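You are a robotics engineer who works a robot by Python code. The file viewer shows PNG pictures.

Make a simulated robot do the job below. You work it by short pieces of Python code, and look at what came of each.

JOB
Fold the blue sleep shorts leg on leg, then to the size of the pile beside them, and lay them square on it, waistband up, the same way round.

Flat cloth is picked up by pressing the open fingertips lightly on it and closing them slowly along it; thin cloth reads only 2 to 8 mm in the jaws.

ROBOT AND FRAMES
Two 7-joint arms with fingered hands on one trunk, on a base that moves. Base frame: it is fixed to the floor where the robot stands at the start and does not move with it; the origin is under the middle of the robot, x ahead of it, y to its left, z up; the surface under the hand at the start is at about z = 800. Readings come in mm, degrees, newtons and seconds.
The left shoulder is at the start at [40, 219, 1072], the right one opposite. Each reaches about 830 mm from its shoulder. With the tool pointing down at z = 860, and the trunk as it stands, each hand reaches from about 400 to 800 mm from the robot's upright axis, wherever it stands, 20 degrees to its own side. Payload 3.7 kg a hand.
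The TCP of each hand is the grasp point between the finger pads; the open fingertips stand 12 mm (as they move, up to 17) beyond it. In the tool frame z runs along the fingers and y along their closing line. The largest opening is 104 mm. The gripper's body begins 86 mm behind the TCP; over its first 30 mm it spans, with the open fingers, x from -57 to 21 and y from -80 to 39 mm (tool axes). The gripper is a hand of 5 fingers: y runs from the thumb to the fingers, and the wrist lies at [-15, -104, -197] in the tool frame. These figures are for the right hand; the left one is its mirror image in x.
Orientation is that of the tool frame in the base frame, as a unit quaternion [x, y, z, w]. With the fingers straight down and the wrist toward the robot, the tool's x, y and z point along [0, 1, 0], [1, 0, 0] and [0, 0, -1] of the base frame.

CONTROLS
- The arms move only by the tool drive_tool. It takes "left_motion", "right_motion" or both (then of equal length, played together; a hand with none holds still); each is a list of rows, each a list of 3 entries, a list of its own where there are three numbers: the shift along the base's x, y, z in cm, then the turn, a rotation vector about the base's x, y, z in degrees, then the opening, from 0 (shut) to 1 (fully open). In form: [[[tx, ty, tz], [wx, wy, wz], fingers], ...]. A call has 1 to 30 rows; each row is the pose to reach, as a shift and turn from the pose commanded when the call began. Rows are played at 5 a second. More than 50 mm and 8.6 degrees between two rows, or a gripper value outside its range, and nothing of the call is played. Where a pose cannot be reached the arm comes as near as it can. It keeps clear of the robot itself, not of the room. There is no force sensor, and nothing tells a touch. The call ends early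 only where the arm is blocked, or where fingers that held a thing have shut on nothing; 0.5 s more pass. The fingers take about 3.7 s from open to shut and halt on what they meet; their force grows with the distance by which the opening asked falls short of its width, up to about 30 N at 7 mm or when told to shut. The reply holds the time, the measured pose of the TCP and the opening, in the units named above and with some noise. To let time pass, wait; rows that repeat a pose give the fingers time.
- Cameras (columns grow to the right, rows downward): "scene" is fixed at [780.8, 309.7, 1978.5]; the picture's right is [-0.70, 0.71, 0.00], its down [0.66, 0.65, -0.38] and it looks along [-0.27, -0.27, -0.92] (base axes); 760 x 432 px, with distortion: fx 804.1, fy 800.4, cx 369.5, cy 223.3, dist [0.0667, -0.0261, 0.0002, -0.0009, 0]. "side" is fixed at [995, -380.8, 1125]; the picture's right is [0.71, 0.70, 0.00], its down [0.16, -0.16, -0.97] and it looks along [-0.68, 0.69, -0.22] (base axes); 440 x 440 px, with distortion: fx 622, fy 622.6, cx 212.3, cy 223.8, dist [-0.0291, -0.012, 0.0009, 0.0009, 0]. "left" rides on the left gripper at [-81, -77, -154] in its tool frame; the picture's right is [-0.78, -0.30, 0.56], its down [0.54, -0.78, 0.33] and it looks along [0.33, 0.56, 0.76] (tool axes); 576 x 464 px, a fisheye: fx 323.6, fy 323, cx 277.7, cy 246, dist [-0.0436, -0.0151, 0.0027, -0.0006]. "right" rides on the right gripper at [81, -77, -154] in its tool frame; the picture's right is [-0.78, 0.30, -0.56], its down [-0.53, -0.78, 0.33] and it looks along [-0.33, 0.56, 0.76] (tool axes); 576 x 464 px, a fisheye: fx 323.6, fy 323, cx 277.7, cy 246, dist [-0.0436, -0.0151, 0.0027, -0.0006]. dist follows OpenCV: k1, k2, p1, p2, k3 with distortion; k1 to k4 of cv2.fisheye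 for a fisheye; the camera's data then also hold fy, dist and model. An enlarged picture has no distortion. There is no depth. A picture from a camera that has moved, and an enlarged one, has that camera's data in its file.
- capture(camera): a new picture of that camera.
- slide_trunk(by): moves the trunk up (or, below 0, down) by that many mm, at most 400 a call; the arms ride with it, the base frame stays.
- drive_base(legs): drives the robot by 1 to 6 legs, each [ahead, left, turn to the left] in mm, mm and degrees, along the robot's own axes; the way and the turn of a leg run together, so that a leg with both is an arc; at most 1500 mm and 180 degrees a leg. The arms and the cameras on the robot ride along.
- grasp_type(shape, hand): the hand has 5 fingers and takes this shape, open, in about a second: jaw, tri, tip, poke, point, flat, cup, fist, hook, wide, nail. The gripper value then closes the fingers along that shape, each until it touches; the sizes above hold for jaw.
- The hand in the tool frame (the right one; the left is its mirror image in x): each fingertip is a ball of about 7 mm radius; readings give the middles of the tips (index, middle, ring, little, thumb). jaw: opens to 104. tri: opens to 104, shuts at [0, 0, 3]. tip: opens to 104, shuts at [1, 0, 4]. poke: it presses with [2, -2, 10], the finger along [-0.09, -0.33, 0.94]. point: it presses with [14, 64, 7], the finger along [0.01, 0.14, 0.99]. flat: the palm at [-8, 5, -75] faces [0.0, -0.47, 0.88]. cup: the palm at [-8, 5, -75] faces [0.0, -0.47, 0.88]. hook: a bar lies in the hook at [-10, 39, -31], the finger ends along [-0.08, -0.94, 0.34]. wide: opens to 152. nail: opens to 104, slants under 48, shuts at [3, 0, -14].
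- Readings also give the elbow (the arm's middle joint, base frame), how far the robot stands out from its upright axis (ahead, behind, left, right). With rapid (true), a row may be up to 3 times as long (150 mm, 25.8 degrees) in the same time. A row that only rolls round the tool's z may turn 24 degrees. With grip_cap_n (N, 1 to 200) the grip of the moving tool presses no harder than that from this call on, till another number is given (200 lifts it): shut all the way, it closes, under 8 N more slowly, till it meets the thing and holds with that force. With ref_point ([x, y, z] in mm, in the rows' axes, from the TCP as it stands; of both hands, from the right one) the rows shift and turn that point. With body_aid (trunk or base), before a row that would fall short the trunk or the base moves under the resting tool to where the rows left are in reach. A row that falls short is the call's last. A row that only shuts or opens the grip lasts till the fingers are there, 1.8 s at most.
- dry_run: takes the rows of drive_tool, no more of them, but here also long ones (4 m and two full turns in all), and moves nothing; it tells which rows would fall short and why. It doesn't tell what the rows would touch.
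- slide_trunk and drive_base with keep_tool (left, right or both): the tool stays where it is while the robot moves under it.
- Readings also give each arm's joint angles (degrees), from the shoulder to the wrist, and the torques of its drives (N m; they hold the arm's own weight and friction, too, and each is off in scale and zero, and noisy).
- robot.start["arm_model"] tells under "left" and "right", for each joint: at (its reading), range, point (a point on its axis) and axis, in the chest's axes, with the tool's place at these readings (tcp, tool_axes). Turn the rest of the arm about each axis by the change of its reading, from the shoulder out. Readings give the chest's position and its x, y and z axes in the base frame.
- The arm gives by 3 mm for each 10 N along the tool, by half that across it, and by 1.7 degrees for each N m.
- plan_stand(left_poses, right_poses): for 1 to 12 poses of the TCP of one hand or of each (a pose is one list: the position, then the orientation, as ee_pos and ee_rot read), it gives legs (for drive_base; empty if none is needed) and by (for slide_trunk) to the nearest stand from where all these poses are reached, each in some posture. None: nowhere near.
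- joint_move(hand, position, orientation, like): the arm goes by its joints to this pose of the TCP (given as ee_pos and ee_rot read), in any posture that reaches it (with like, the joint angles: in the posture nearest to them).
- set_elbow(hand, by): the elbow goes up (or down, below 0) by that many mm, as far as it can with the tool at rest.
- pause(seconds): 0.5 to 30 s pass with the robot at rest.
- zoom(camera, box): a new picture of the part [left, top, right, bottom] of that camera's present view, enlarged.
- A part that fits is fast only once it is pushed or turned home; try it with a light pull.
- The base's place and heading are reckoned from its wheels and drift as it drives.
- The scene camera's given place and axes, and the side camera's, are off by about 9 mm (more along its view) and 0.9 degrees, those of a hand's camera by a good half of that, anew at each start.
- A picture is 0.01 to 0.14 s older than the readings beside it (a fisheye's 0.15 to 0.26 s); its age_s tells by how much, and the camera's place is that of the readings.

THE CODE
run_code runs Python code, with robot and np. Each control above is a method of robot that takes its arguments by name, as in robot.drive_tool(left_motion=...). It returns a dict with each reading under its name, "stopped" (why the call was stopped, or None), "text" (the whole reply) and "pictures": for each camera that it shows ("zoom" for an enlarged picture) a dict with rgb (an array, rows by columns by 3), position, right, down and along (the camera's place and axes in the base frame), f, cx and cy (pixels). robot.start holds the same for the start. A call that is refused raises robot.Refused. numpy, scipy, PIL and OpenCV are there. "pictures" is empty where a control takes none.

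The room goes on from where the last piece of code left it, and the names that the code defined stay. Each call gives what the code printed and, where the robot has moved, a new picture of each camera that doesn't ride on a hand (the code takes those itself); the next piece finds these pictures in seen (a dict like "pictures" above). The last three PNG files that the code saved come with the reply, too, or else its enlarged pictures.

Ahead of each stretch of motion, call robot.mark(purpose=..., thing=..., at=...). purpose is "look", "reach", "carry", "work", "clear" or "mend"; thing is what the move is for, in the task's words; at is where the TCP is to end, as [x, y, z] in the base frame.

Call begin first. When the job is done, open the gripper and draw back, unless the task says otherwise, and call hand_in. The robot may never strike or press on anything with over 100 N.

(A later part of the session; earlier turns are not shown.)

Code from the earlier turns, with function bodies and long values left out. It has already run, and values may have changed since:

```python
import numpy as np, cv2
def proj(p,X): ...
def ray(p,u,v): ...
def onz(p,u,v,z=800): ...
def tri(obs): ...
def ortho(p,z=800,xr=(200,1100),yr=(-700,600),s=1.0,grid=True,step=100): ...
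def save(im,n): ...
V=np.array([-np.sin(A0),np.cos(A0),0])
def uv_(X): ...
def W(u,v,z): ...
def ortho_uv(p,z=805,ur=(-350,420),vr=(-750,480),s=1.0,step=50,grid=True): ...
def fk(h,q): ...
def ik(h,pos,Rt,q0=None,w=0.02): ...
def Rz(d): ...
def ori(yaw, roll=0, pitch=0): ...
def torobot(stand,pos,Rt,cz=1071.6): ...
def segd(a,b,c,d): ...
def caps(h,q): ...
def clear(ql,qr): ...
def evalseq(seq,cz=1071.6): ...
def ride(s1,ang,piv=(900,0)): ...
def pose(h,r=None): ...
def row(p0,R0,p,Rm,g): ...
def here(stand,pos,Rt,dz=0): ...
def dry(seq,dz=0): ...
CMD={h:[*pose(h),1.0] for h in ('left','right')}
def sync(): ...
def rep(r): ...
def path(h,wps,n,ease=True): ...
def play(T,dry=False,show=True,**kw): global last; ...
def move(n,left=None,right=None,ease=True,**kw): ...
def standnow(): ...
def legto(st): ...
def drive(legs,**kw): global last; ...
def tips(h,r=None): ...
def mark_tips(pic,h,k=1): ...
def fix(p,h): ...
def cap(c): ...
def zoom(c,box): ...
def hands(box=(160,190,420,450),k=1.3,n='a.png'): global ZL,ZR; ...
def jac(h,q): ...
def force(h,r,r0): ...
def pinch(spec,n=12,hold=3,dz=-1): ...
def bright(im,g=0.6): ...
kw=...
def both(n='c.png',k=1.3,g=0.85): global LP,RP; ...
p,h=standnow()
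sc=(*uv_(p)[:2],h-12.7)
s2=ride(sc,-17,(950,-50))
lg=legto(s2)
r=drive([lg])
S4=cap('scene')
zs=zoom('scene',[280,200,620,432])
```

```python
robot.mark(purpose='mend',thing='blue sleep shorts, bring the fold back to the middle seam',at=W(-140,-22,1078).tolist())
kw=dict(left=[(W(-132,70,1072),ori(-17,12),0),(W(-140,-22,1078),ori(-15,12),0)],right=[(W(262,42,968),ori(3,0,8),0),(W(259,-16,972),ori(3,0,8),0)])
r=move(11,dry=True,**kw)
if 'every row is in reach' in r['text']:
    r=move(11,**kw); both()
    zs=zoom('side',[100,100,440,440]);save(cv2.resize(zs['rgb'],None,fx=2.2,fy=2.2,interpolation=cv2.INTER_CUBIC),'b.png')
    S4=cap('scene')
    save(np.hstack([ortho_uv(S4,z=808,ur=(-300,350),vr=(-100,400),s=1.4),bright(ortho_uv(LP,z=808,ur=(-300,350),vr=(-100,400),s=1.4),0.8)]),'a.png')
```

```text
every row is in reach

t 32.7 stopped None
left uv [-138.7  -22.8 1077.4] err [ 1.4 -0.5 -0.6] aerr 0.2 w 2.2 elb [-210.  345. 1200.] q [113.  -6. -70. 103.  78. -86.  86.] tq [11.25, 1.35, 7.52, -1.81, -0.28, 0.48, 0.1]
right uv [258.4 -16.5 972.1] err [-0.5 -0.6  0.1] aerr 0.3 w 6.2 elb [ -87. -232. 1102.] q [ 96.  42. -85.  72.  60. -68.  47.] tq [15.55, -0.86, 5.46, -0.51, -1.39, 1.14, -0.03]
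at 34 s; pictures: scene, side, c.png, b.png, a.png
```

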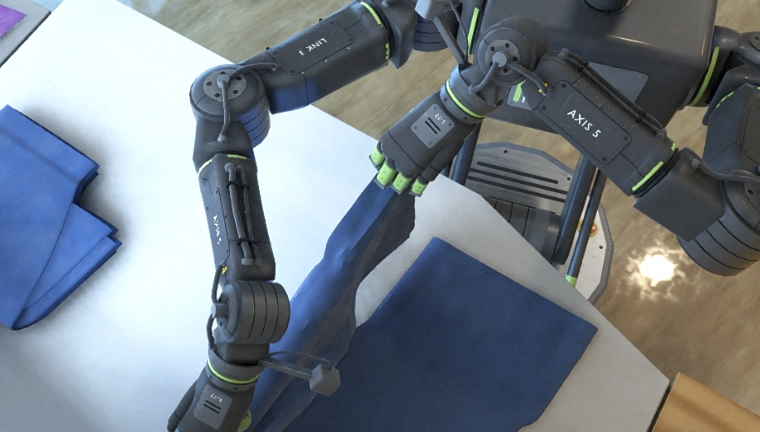

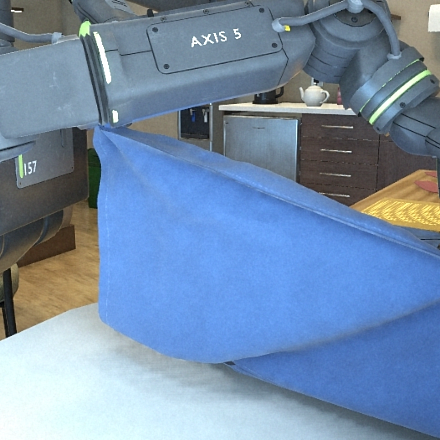

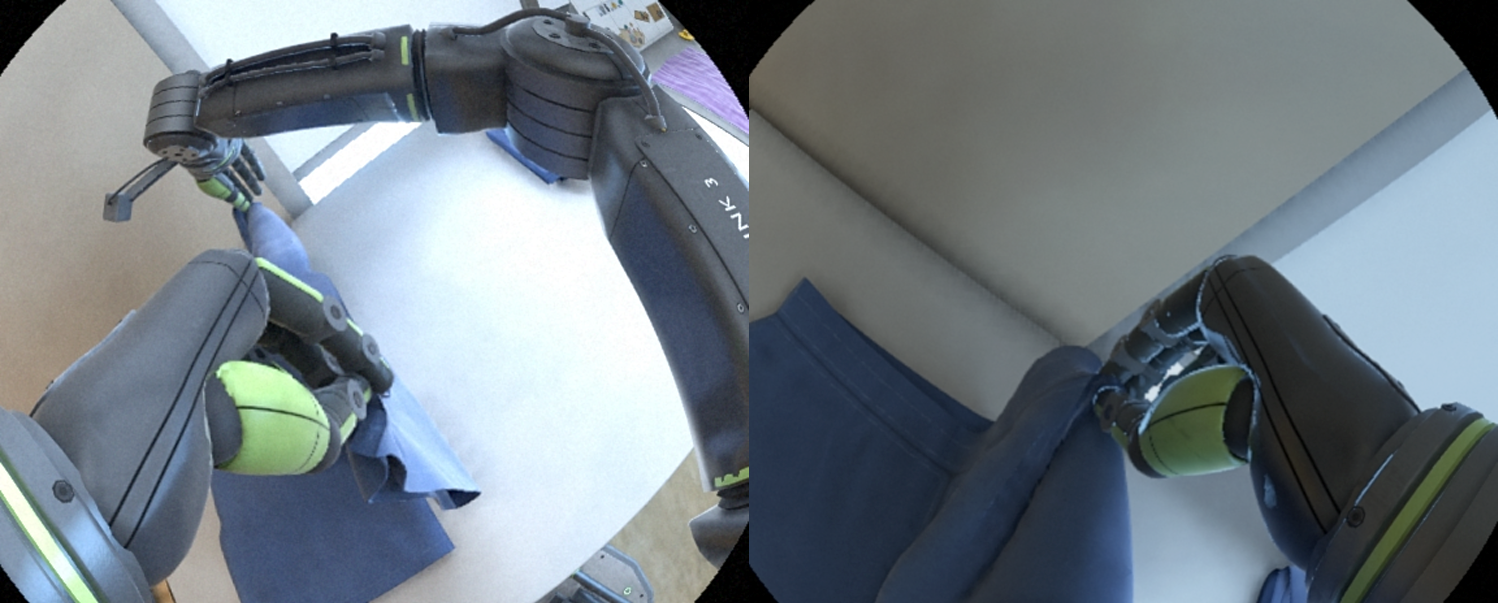

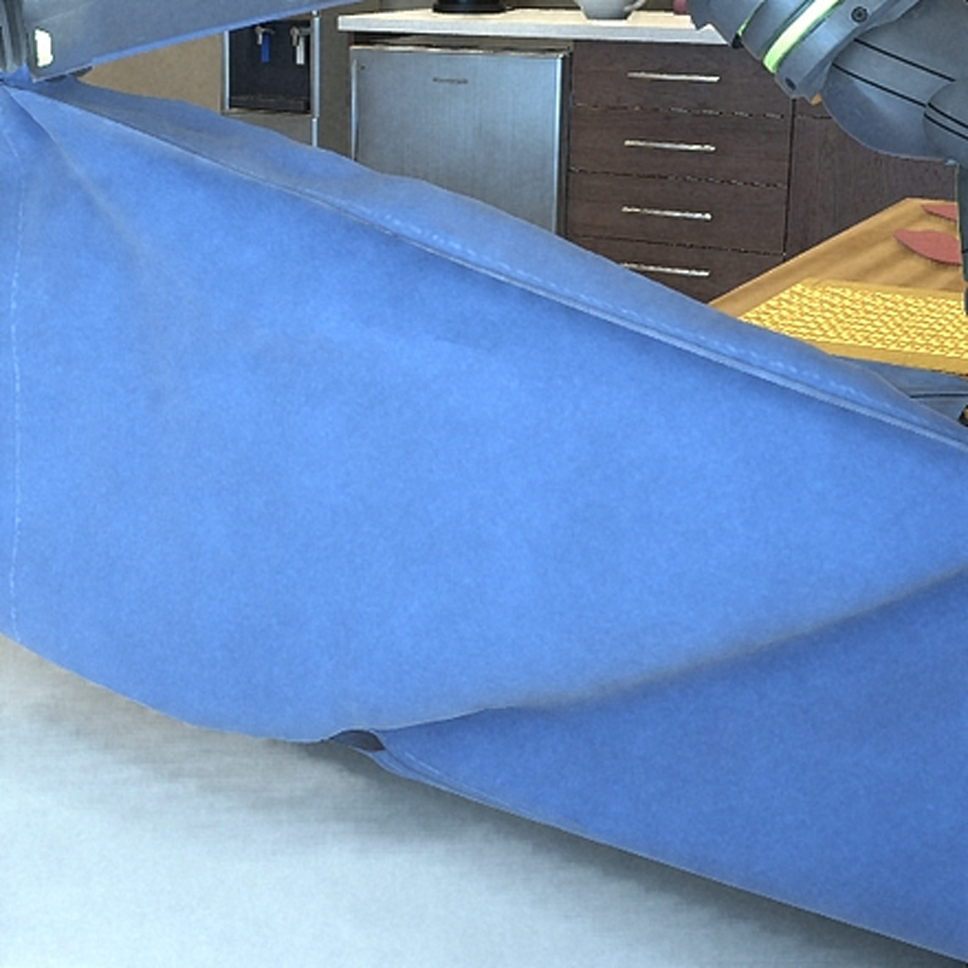

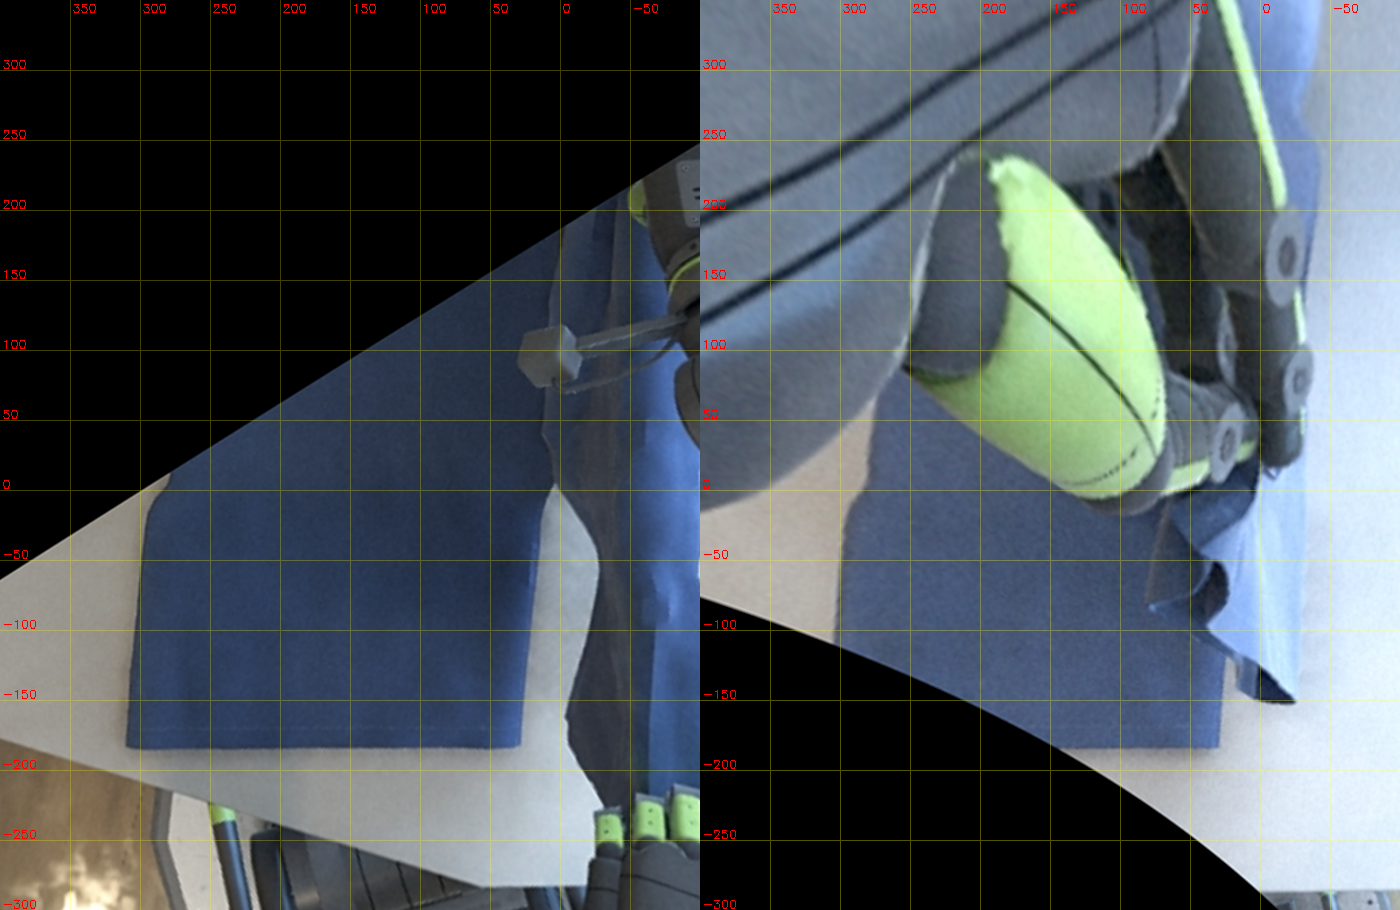

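```python
zl=zoom('left',[250,280,420,450]); save(cv2.resize(zl['rgb'],None,fx=1.8,fy=1.8,interpolation=cv2.INTER_CUBIC),'a.png')
zs=zoom('side',[70,260,260,400]);save(cv2.resize(zs['rgb'],None,fx=2.2,fy=2.2,interpolation=cv2.INTER_CUBIC),'b.png')
zc=zoom('scene',[300,170,480,340]);save(bright(cv2.resize(zc['rgb'],None,fx=1.8,fy=1.8,interpolation=cv2.INTER_CUBIC),0.7),'c.png')
Sd=cap('side')
for l,s in [((452,508),(414,228)),((480,492),(414,228))]:
    X,e=tri([(LP,l[0]/1.3,l[1]/1.3),(Sd,100,316)]);print(uv_(X),e,proj(S4,X))
```

```text
[-161.6   -4.3  852.8] [8.4, 8.4] [409.65766061 225.35629832]
[-158.2  -25.   856.7] [3.6, 3.6] [396.83417448 219.44121158]
at 34 s; pictures: a.png, b.png, c.png
```

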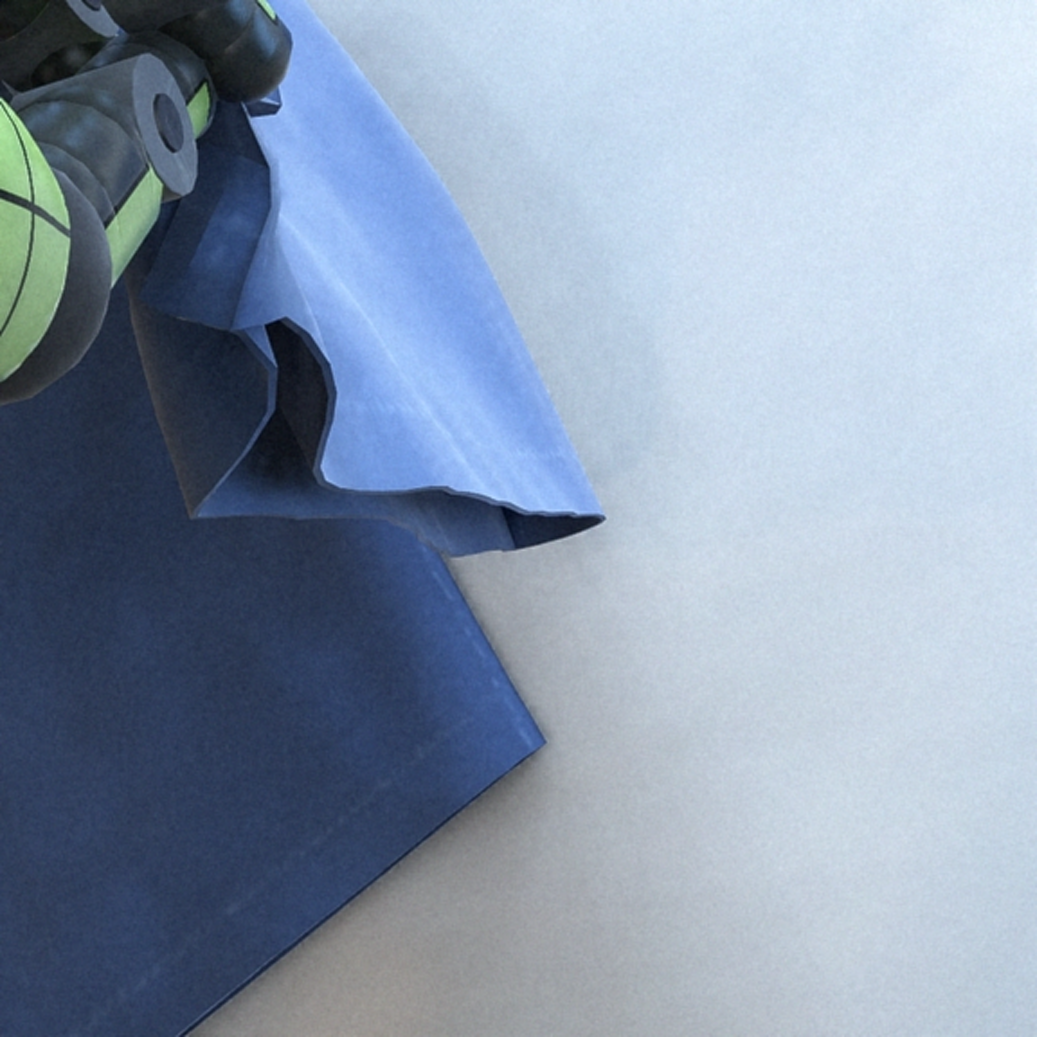

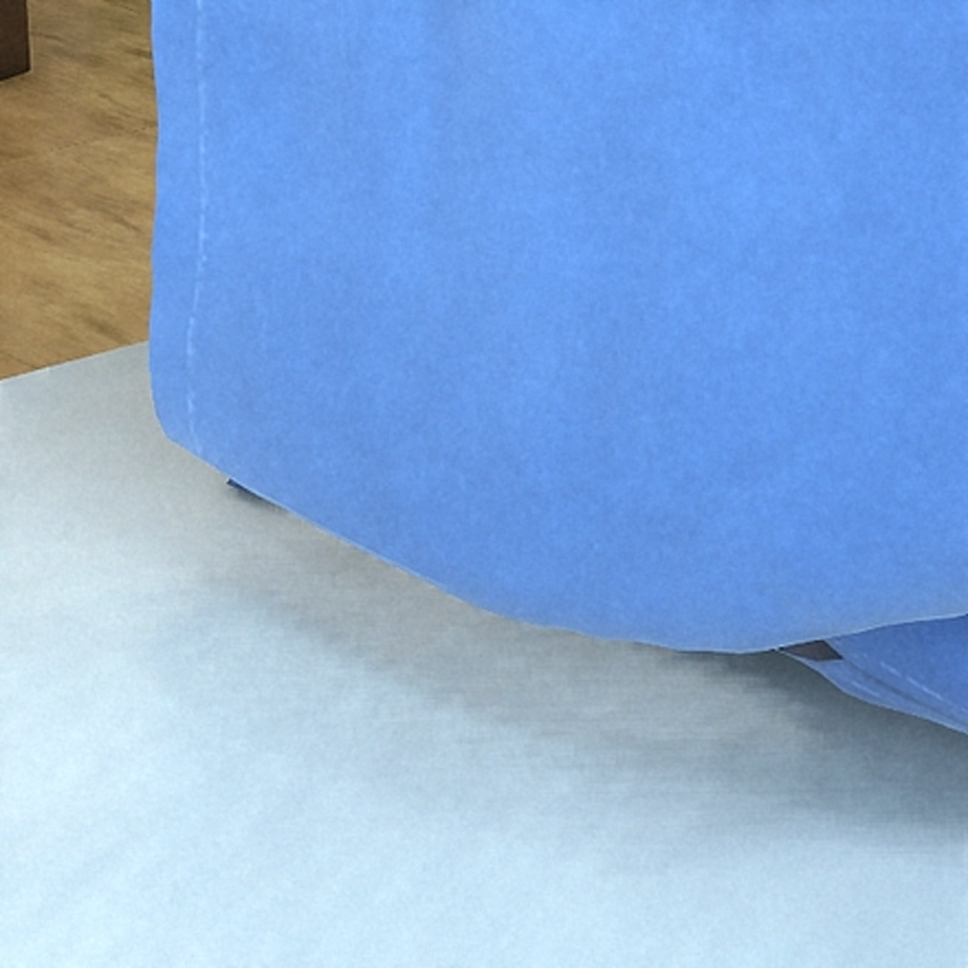

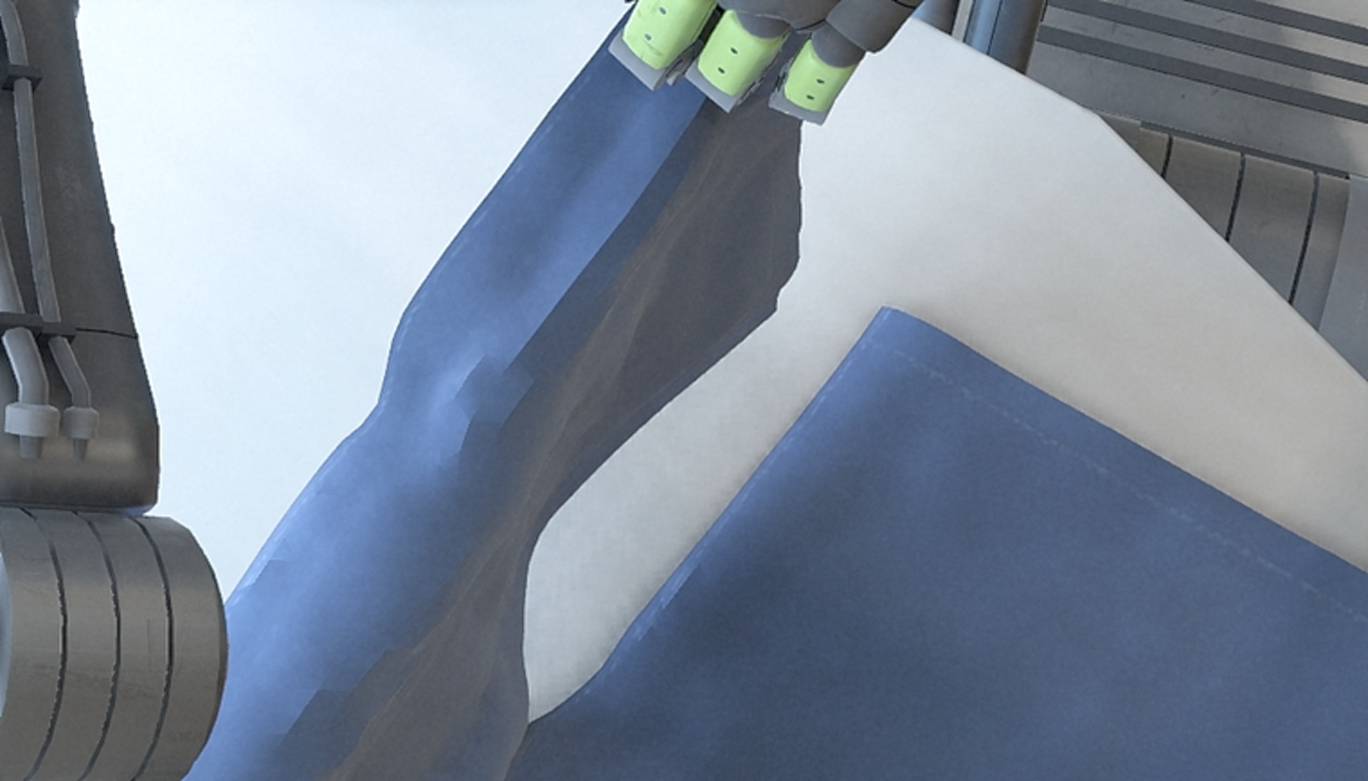

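```python
robot.mark(purpose='work',thing='blue sleep shorts, fold leg on leg',at=W(-150,275,838).tolist())
kw=dict(left=[(W(-148,32,1040),ori(-12,14),0),(W(-152,115,970),ori(-8,20),0)],right=[(W(256,18,962),ori(0,3,8),0),(W(256,68,922),ori(-2,6,8),0)])
r=move(11,**kw); both()
def maps(z=808,ur=(-300,350),vr=(-100,400),s=1.4,n='a.png'):
    global S4
    S4=cap('scene')
    save(np.hstack([ortho_uv(S4,z=z,ur=ur,vr=vr,s=s),bright(ortho_uv(LP,z=z,ur=ur,vr=vr,s=s),0.8)]),n)
maps()
zs=zoom('side',[100,100,440,440]);save(cv2.resize(zs['rgb'],None,fx=2.2,fy=2.2,interpolation=cv2.INTER_CUBIC),'b.png')
```

```text
t 36.4 stopped None
left uv [-150.7  114.   970.7] err [ 1.5 -0.7  0.7] aerr 0.2 w 2.2 elb [-246.  499. 1115.] q [ 97.  24. -79. 134.  65. -77.  97.] tq [11.66, -1.62, 5.67, -0.79, -0.08, 0.32, 0.09]
right uv [255.   69.3 922.6] err [-1.3  1.1  0.6] aerr 0.2 w 6.2 elb [ -64. -151. 1088.] q [ 93.  28. -89.  66.  50. -73.  59.] tq [17.75, 0.89, 4.71, -0.41, -2.05, 0.58, 0.03]
at 37 s; pictures: scene, side, c.png, a.png, b.png
```

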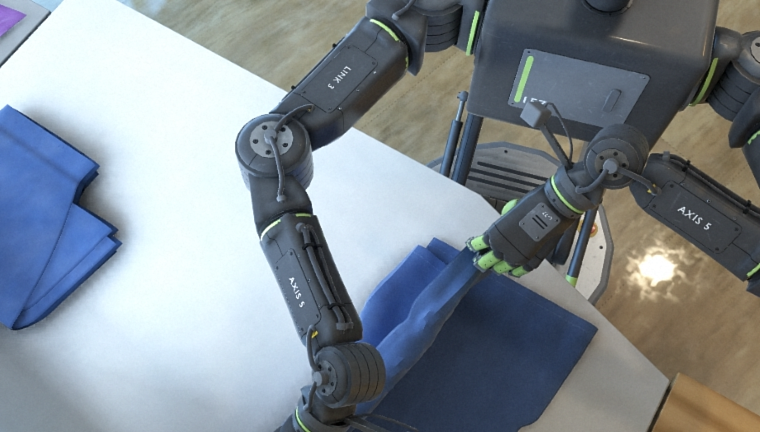

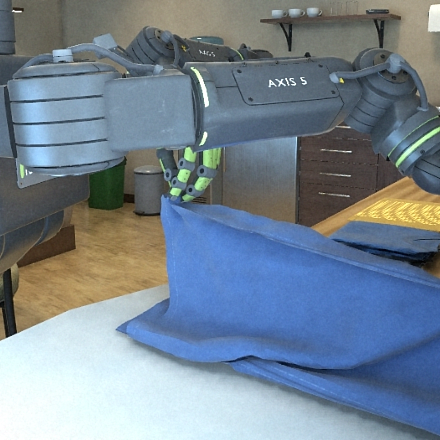

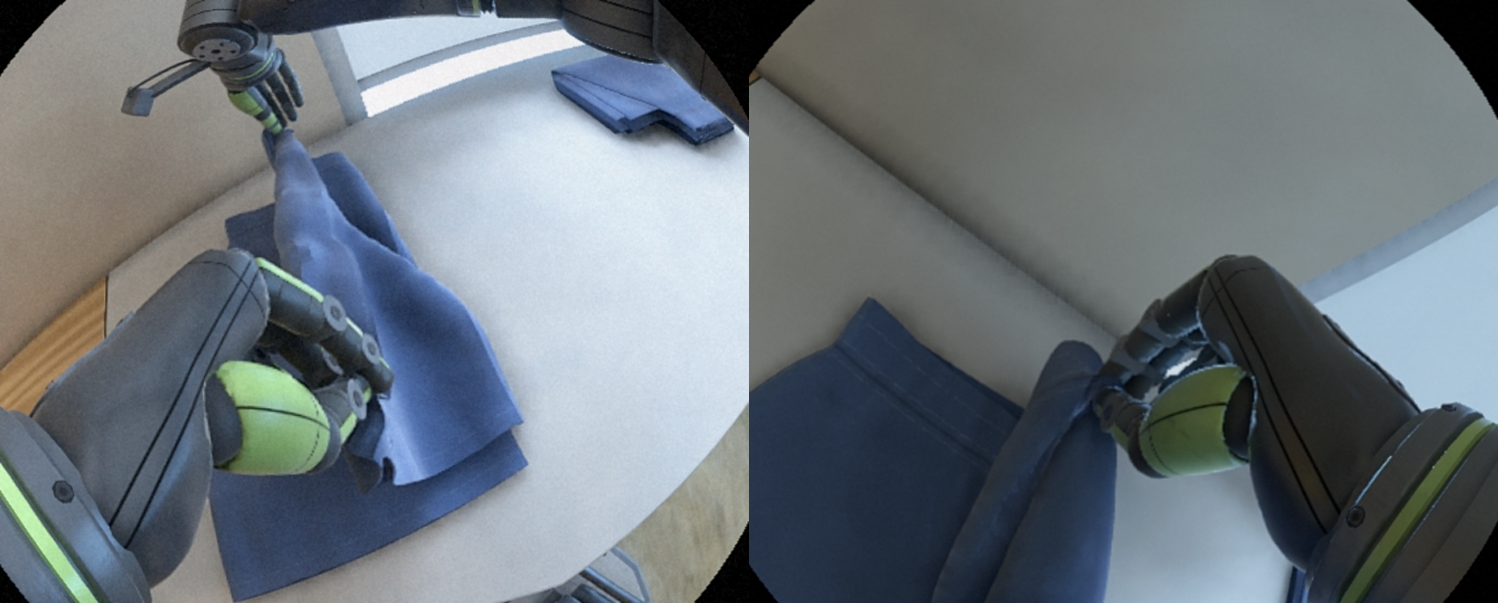

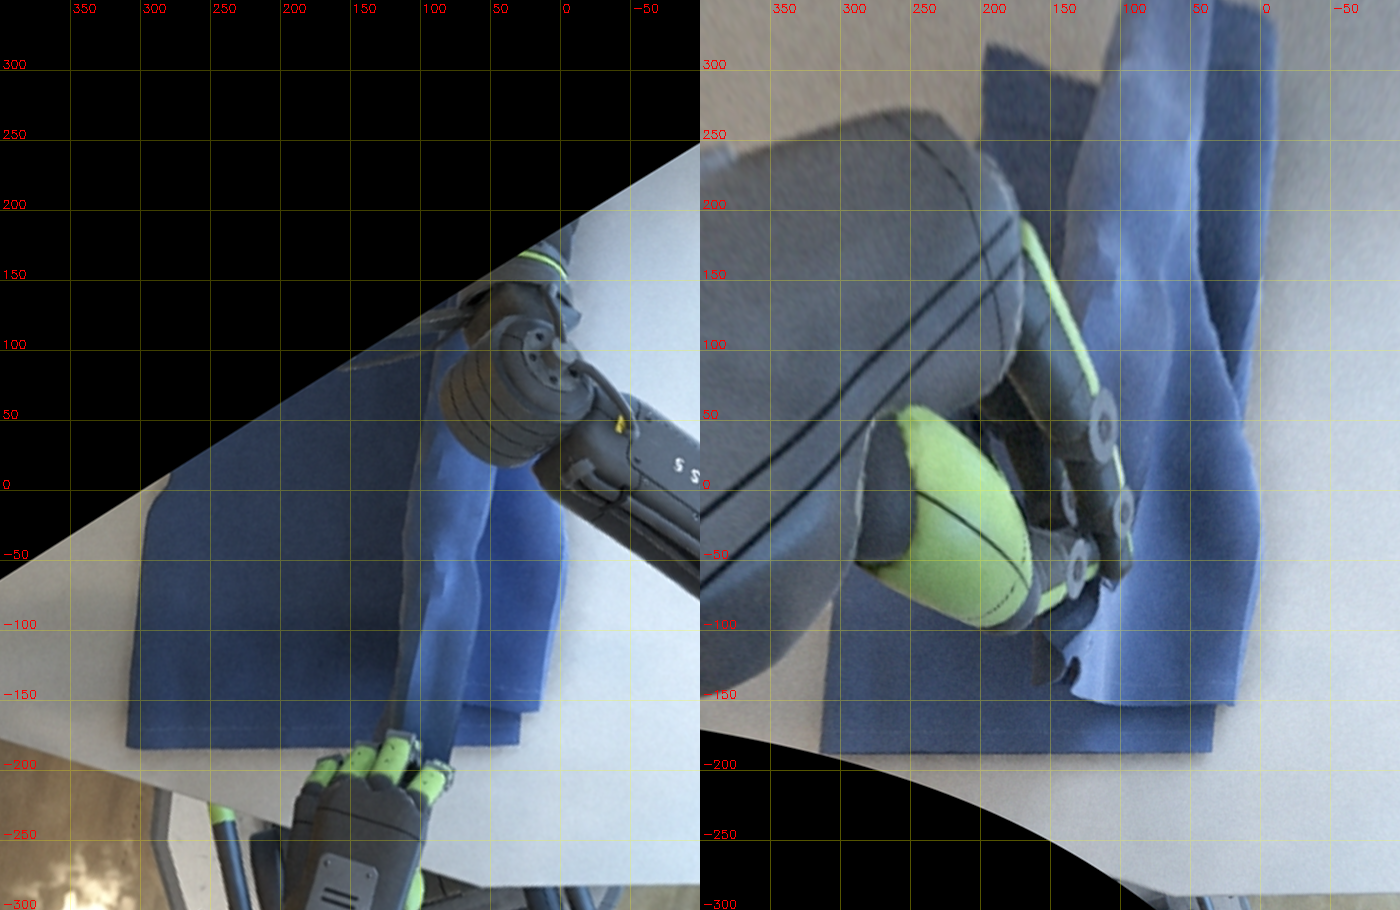

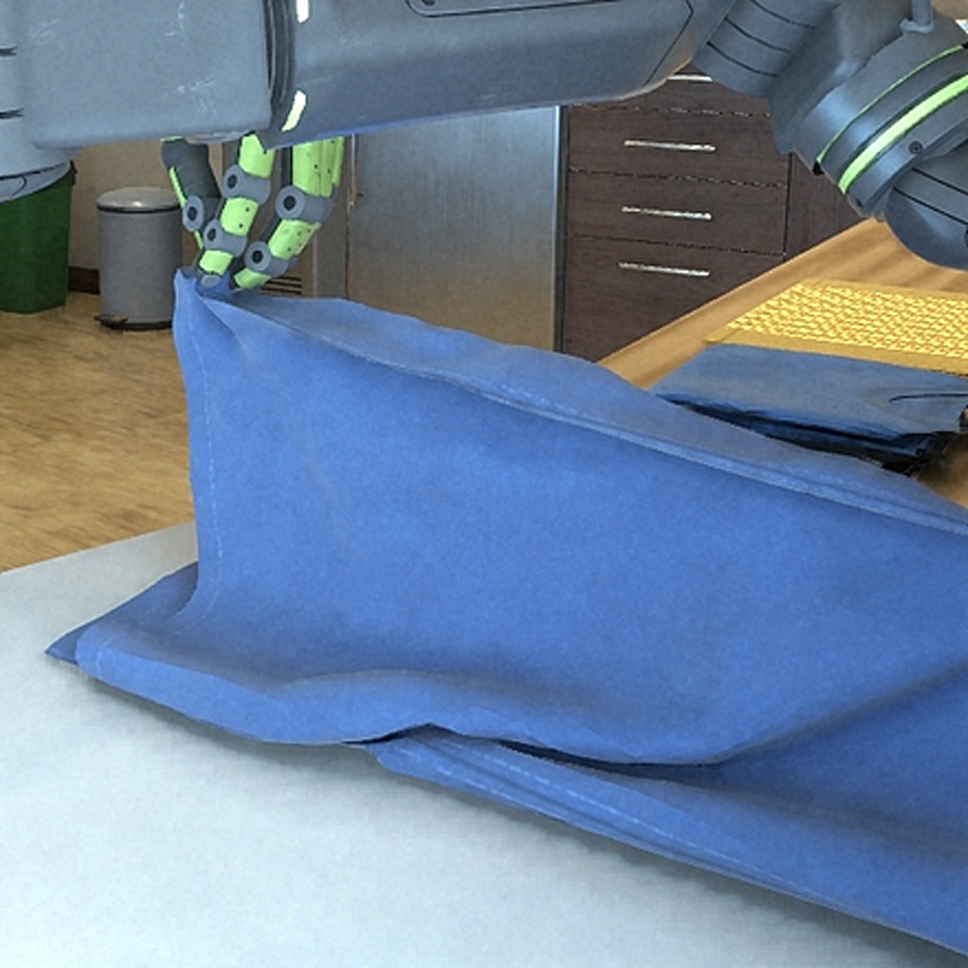

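```python
kw=dict(left=[(W(-157,215,895),ori(-5,28),0),(W(-158,292,841),ori(0,35),0)],right=[(W(252,128,872),ori(-4,12,6),0),(W(247,176,828),ori(-5,18,4),0)])
r=move(11,dry=True,**kw)
if 'every row is in reach' in r['text']:
    r=move(11,**kw); both(); maps()
    print(np.array([uv_(x) for x in tips('left')]),np.array([uv_(x) for x in tips('right')]))
    zs=zoom('side',[100,180,440,440]);save(cv2.resize(zs['rgb'],None,fx=2.2,fy=2.2,interpolation=cv2.INTER_CUBIC),'b.png')
```

```text
every row is in reach

t 39.4 stopped None
left uv [-156.9  292.8  842.9] err [0.9 1.1 1.9] aerr 0.2 w 1.9 elb [-465.  627. 1031.] q [ 72.  70. -88. 136.  59. -37.  71.] tq [6.52, 1.75, 4.86, 2.3, 0.01, 0.07, 0.06]
right uv [245.9 179.6 828.4] err [-1.9  3.3  0.4] aerr 0.2 w 6.2 elb [-106.   54. 1040.] q [ 85. -11. -94.  14.  48. -68.  51.] tq [18.67, 1.58, 0.25, -1.13, -2.27, 0.82, 0.01]
[[-149.9  285.   845.4]
 [-143.   297.   831.8]
 [-152.6  314.8  827.5]
 [-151.9  335.3  827.9]
 [-146.8  296.3  845.9]] [[261.5 179.2 825.8]
 [256.3 167.9 828.8]
 [249.9 153.3 836.9]
 [250.3 142.5 853.3]
 [246.9 179.7 829.5]]
at 39 s; pictures: scene, side, c.png, a.png, b.png
```

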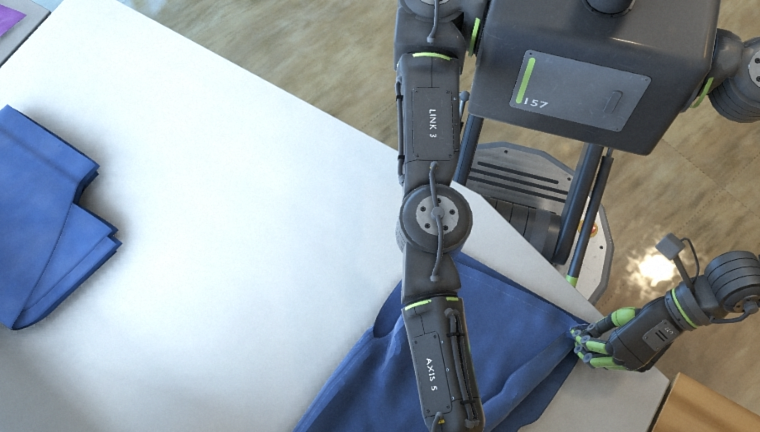

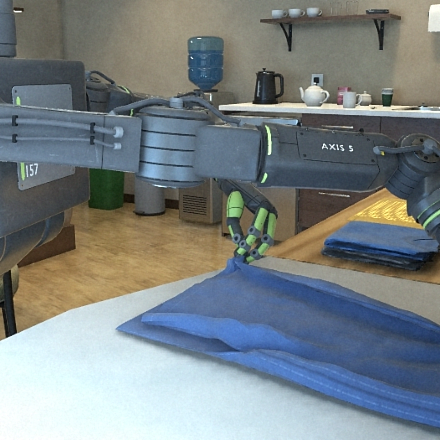

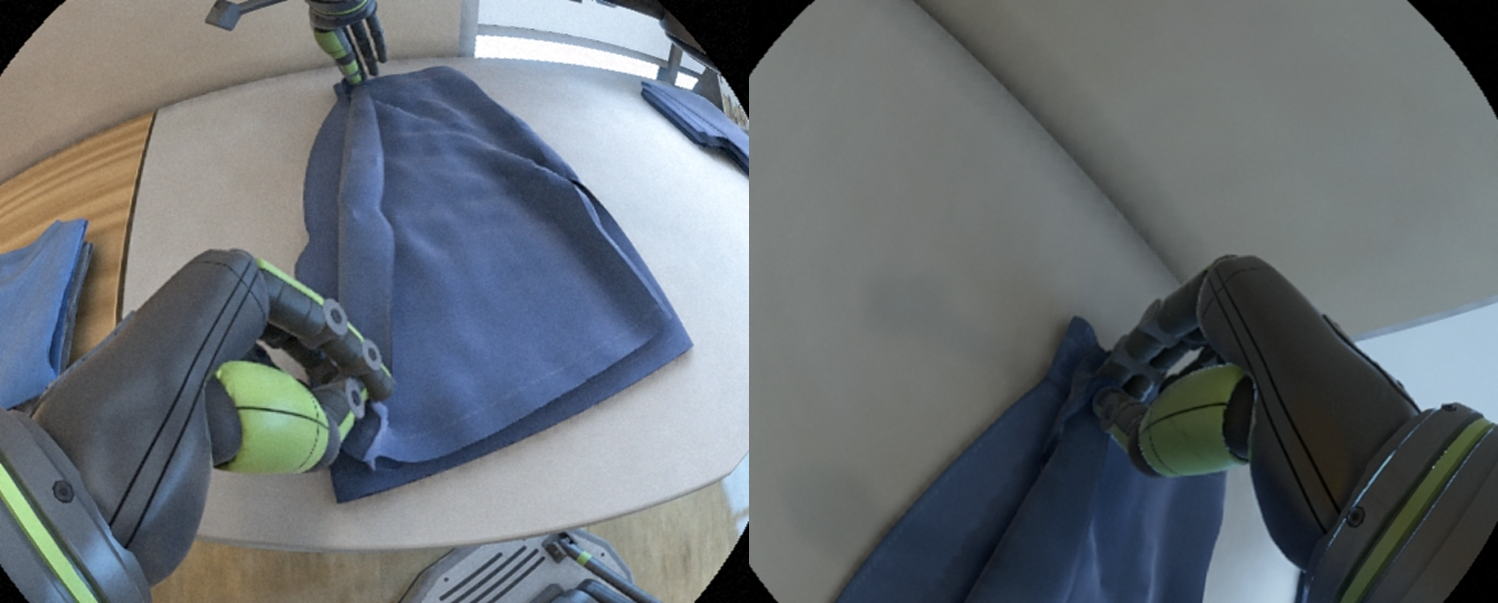

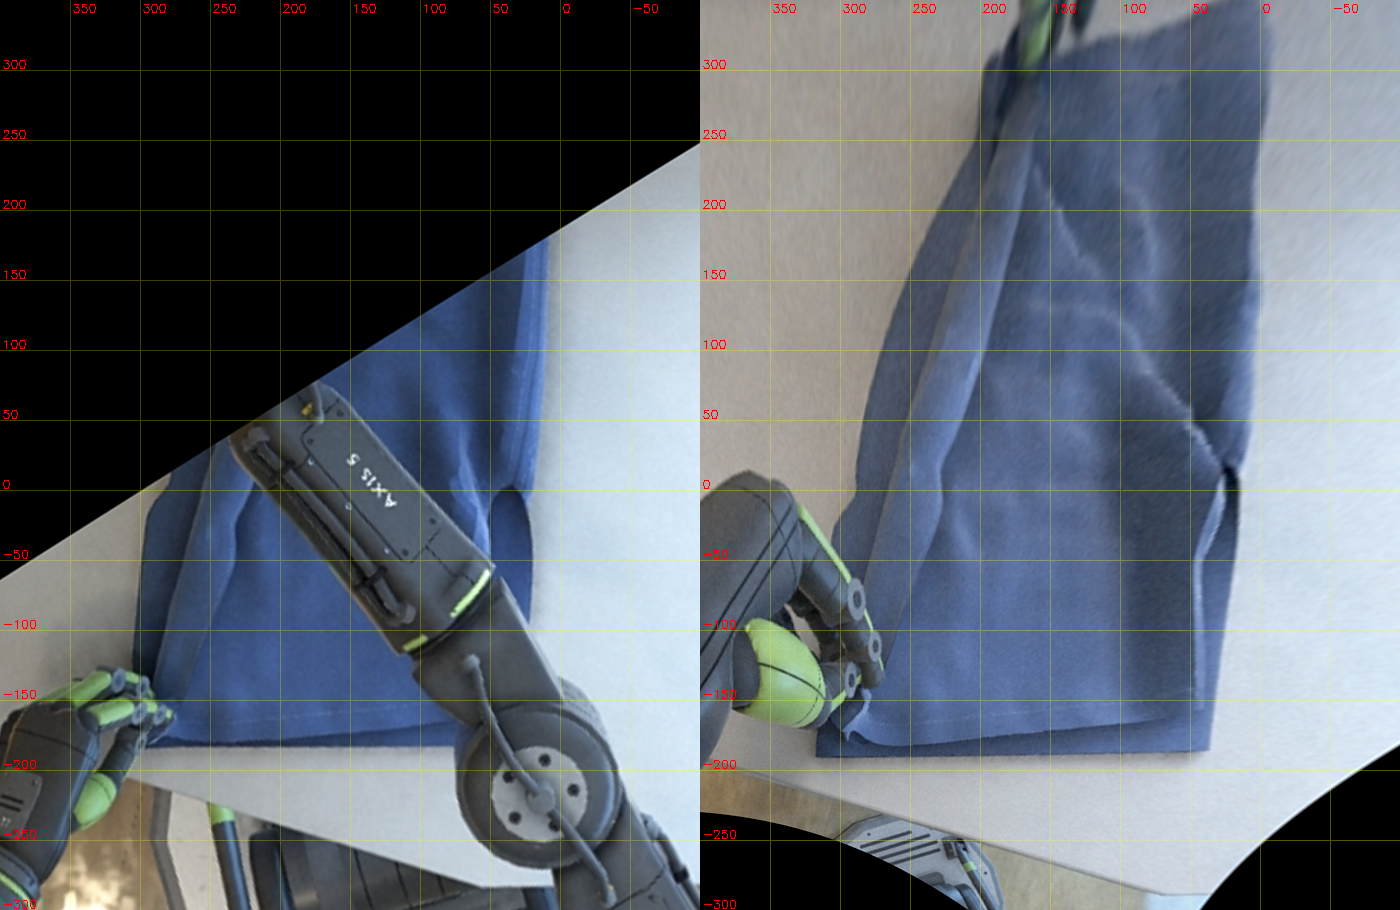

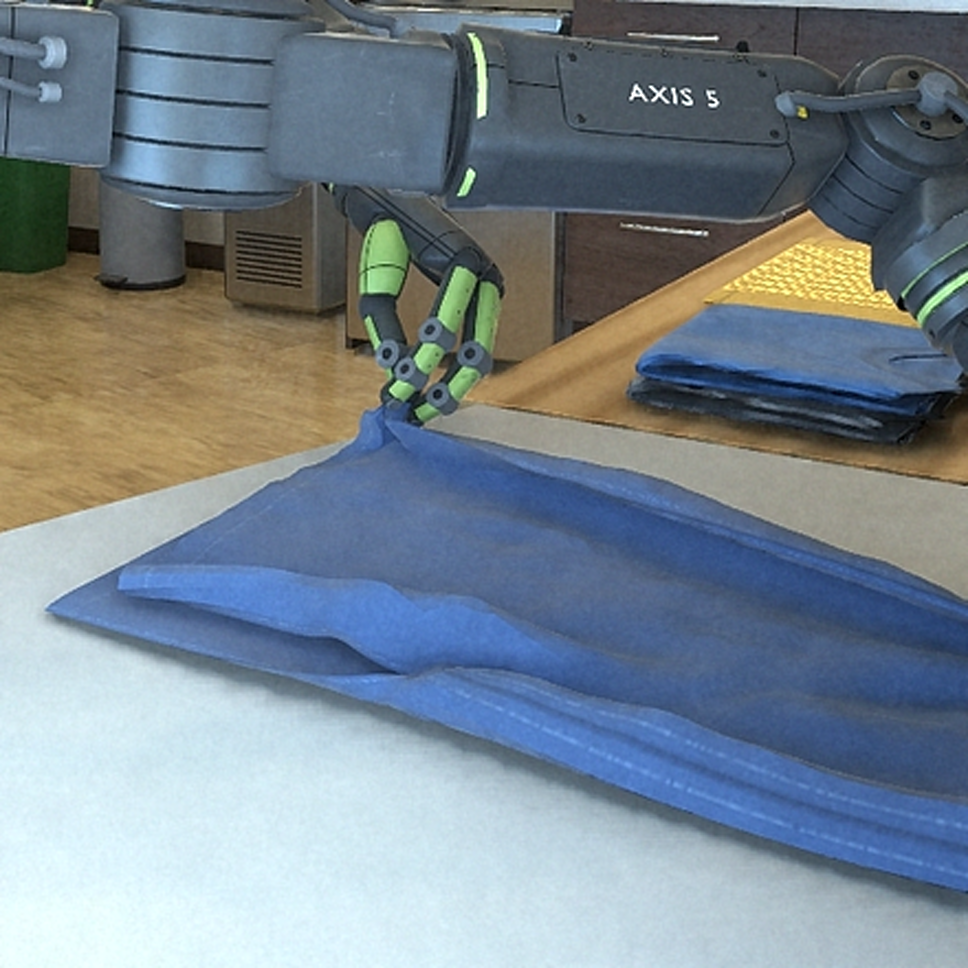

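```python
robot.mark(purpose='clear',thing='blue sleep shorts',at=W(-140,320,930).tolist())
T={}
pl,Rl,_=CMD['left'];pr,Rr_,_=CMD['right']
T['left']=[(pl,Rl,g) for g in (0.1,0.2,0.3)]+[(pl+V*4,Rl,0.35),(pl+V*12+[0,0,4],Rl,0.4)]
T['right']=[(pr,Rr_,g) for g in (0.1,0.2,0.3)]+[(pr+[0,0,2],Rr_,0.35),(pr+[0,0,8],Rr_,0.4)]
sv={h:list(CMD[h]) for h in CMD}
for h in T: CMD[h]=list(T[h][-1])
T['left']+=path('left',[(W(-150,322,880),ori(0,28),0.5),(W(-100,315,950),ori(-5,15),0.6)],7)
T['right']+=path('right',[(W(243,172,870),ori(-3,12,4),0.5),(W(215,120,940),ori(0,0,4),0.6)],7)
for h in T: CMD[h]=sv[h]
r=play(T,dry=True)
if 'every row is in reach' in r['text']:
    r=play(T); both(); maps()
    zs=zoom('side',[100,180,440,440]);save(cv2.resize(zs['rgb'],None,fx=2.2,fy=2.2,interpolation=cv2.INTER_CUBIC),'b.png')
```

```text
every row is in reach

t 43.9 stopped None
left uv [-99.7 314.  950. ] err [ 0.5 -0.9  0. ] aerr 0.2 w 61.0 elb [-389.  610. 1090.] q [ 94.  57. -81. 127.  77. -64.  58.] tq [10.78, -0.98, 6.37, -1.35, -0.63, 0.45, 0.1]
right uv [215.  119.7 939.4] err [ 0.  -0.3 -0.6] aerr 0.3 w 61.0 elb [ -63. -142. 1093.] q [ 94.  26. -85.  71.  55. -78.  63.] tq [16.19, 0.19, 5.0, 0.53, -0.95, 0.43, -0.09]
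at 44 s; pictures: scene, side, c.png, a.png, b.png
```

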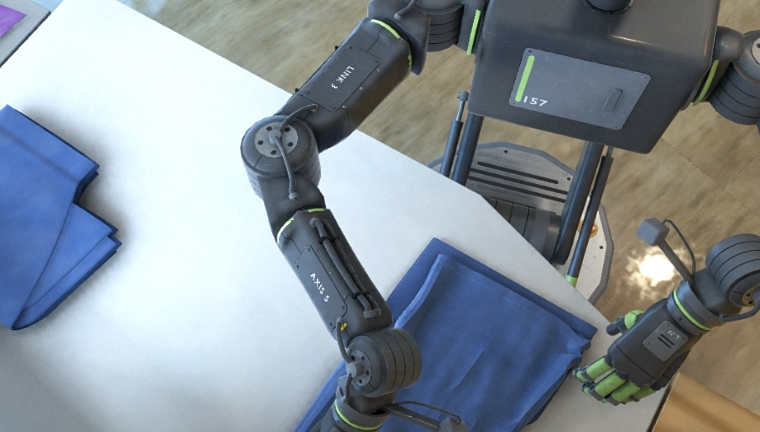

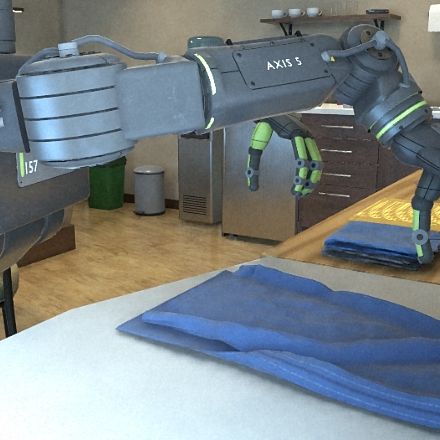

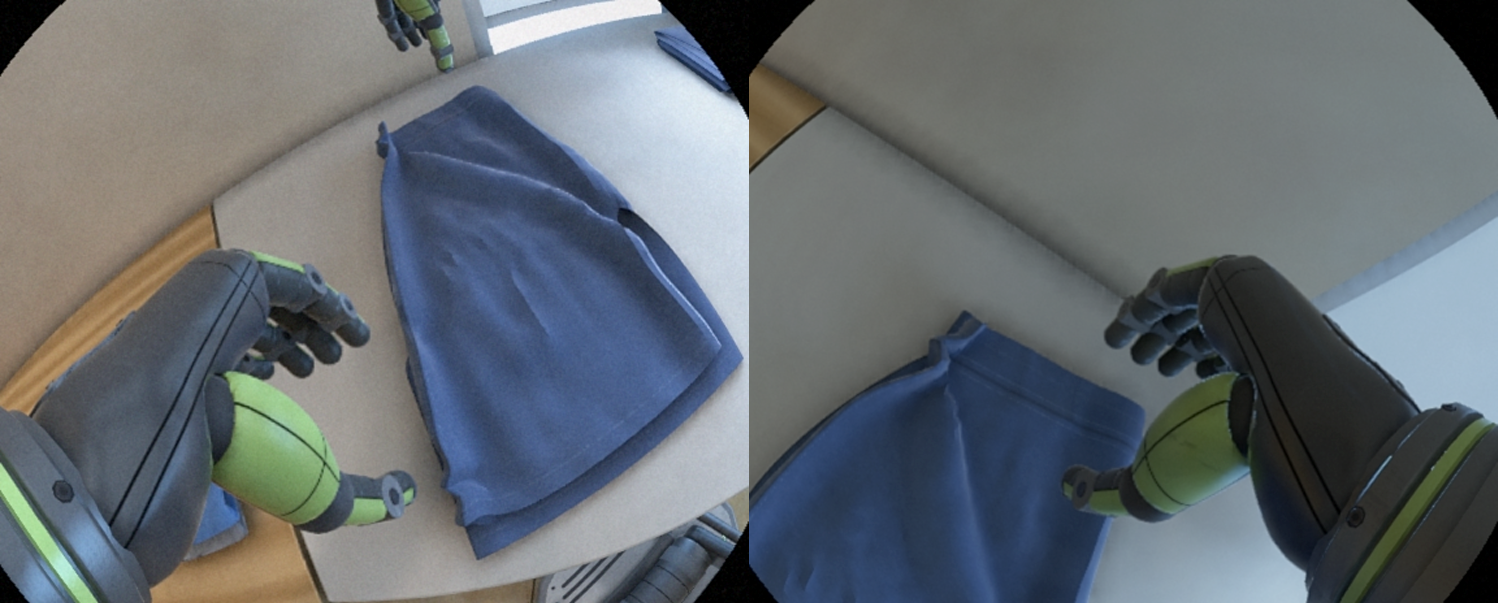

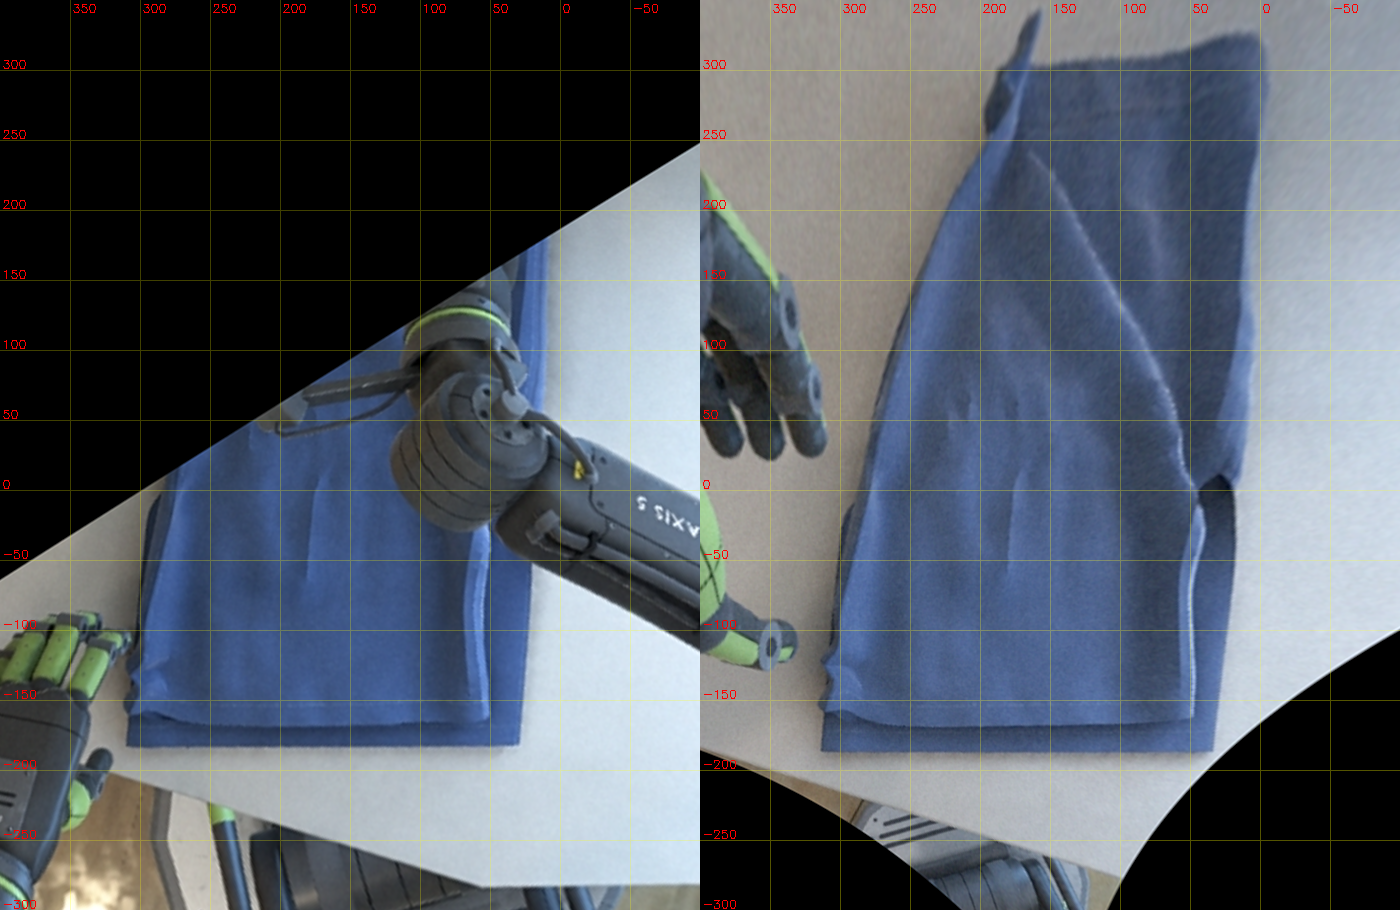

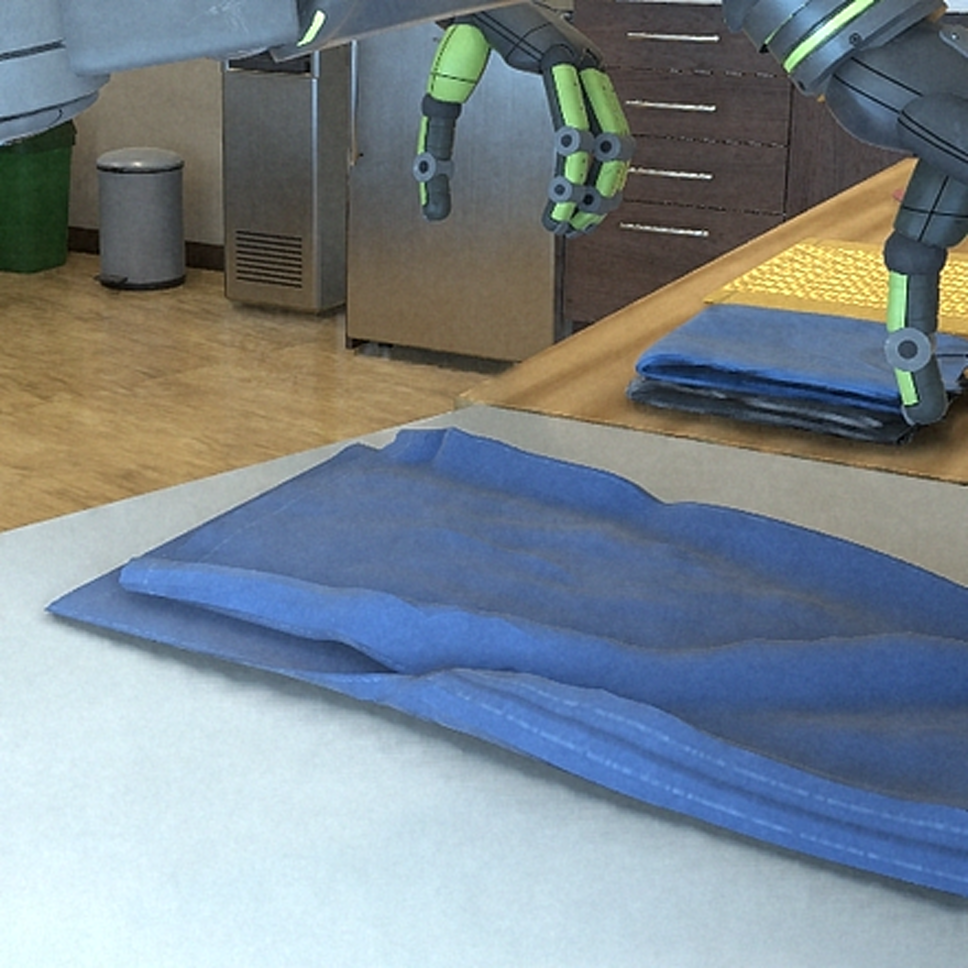

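```python
zr=zoom('right',[90,200,330,420]); save(bright(cv2.resize(zr['rgb'],None,fx=1.8,fy=1.8,interpolation=cv2.INTER_CUBIC),0.6),'a.png')
zl=zoom('left',[270,50,576,440]); save(bright(cv2.resize(zl['rgb'],None,fx=2,fy=2,interpolation=cv2.INTER_CUBIC),0.8),'b.png')
save(bright(ortho_uv(RP,z=810,ur=(0,360),vr=(-60,340),s=2.5,step=20),0.6),'c.png')
```

```text
at 44 s; pictures: a.png, b.png, c.png
```

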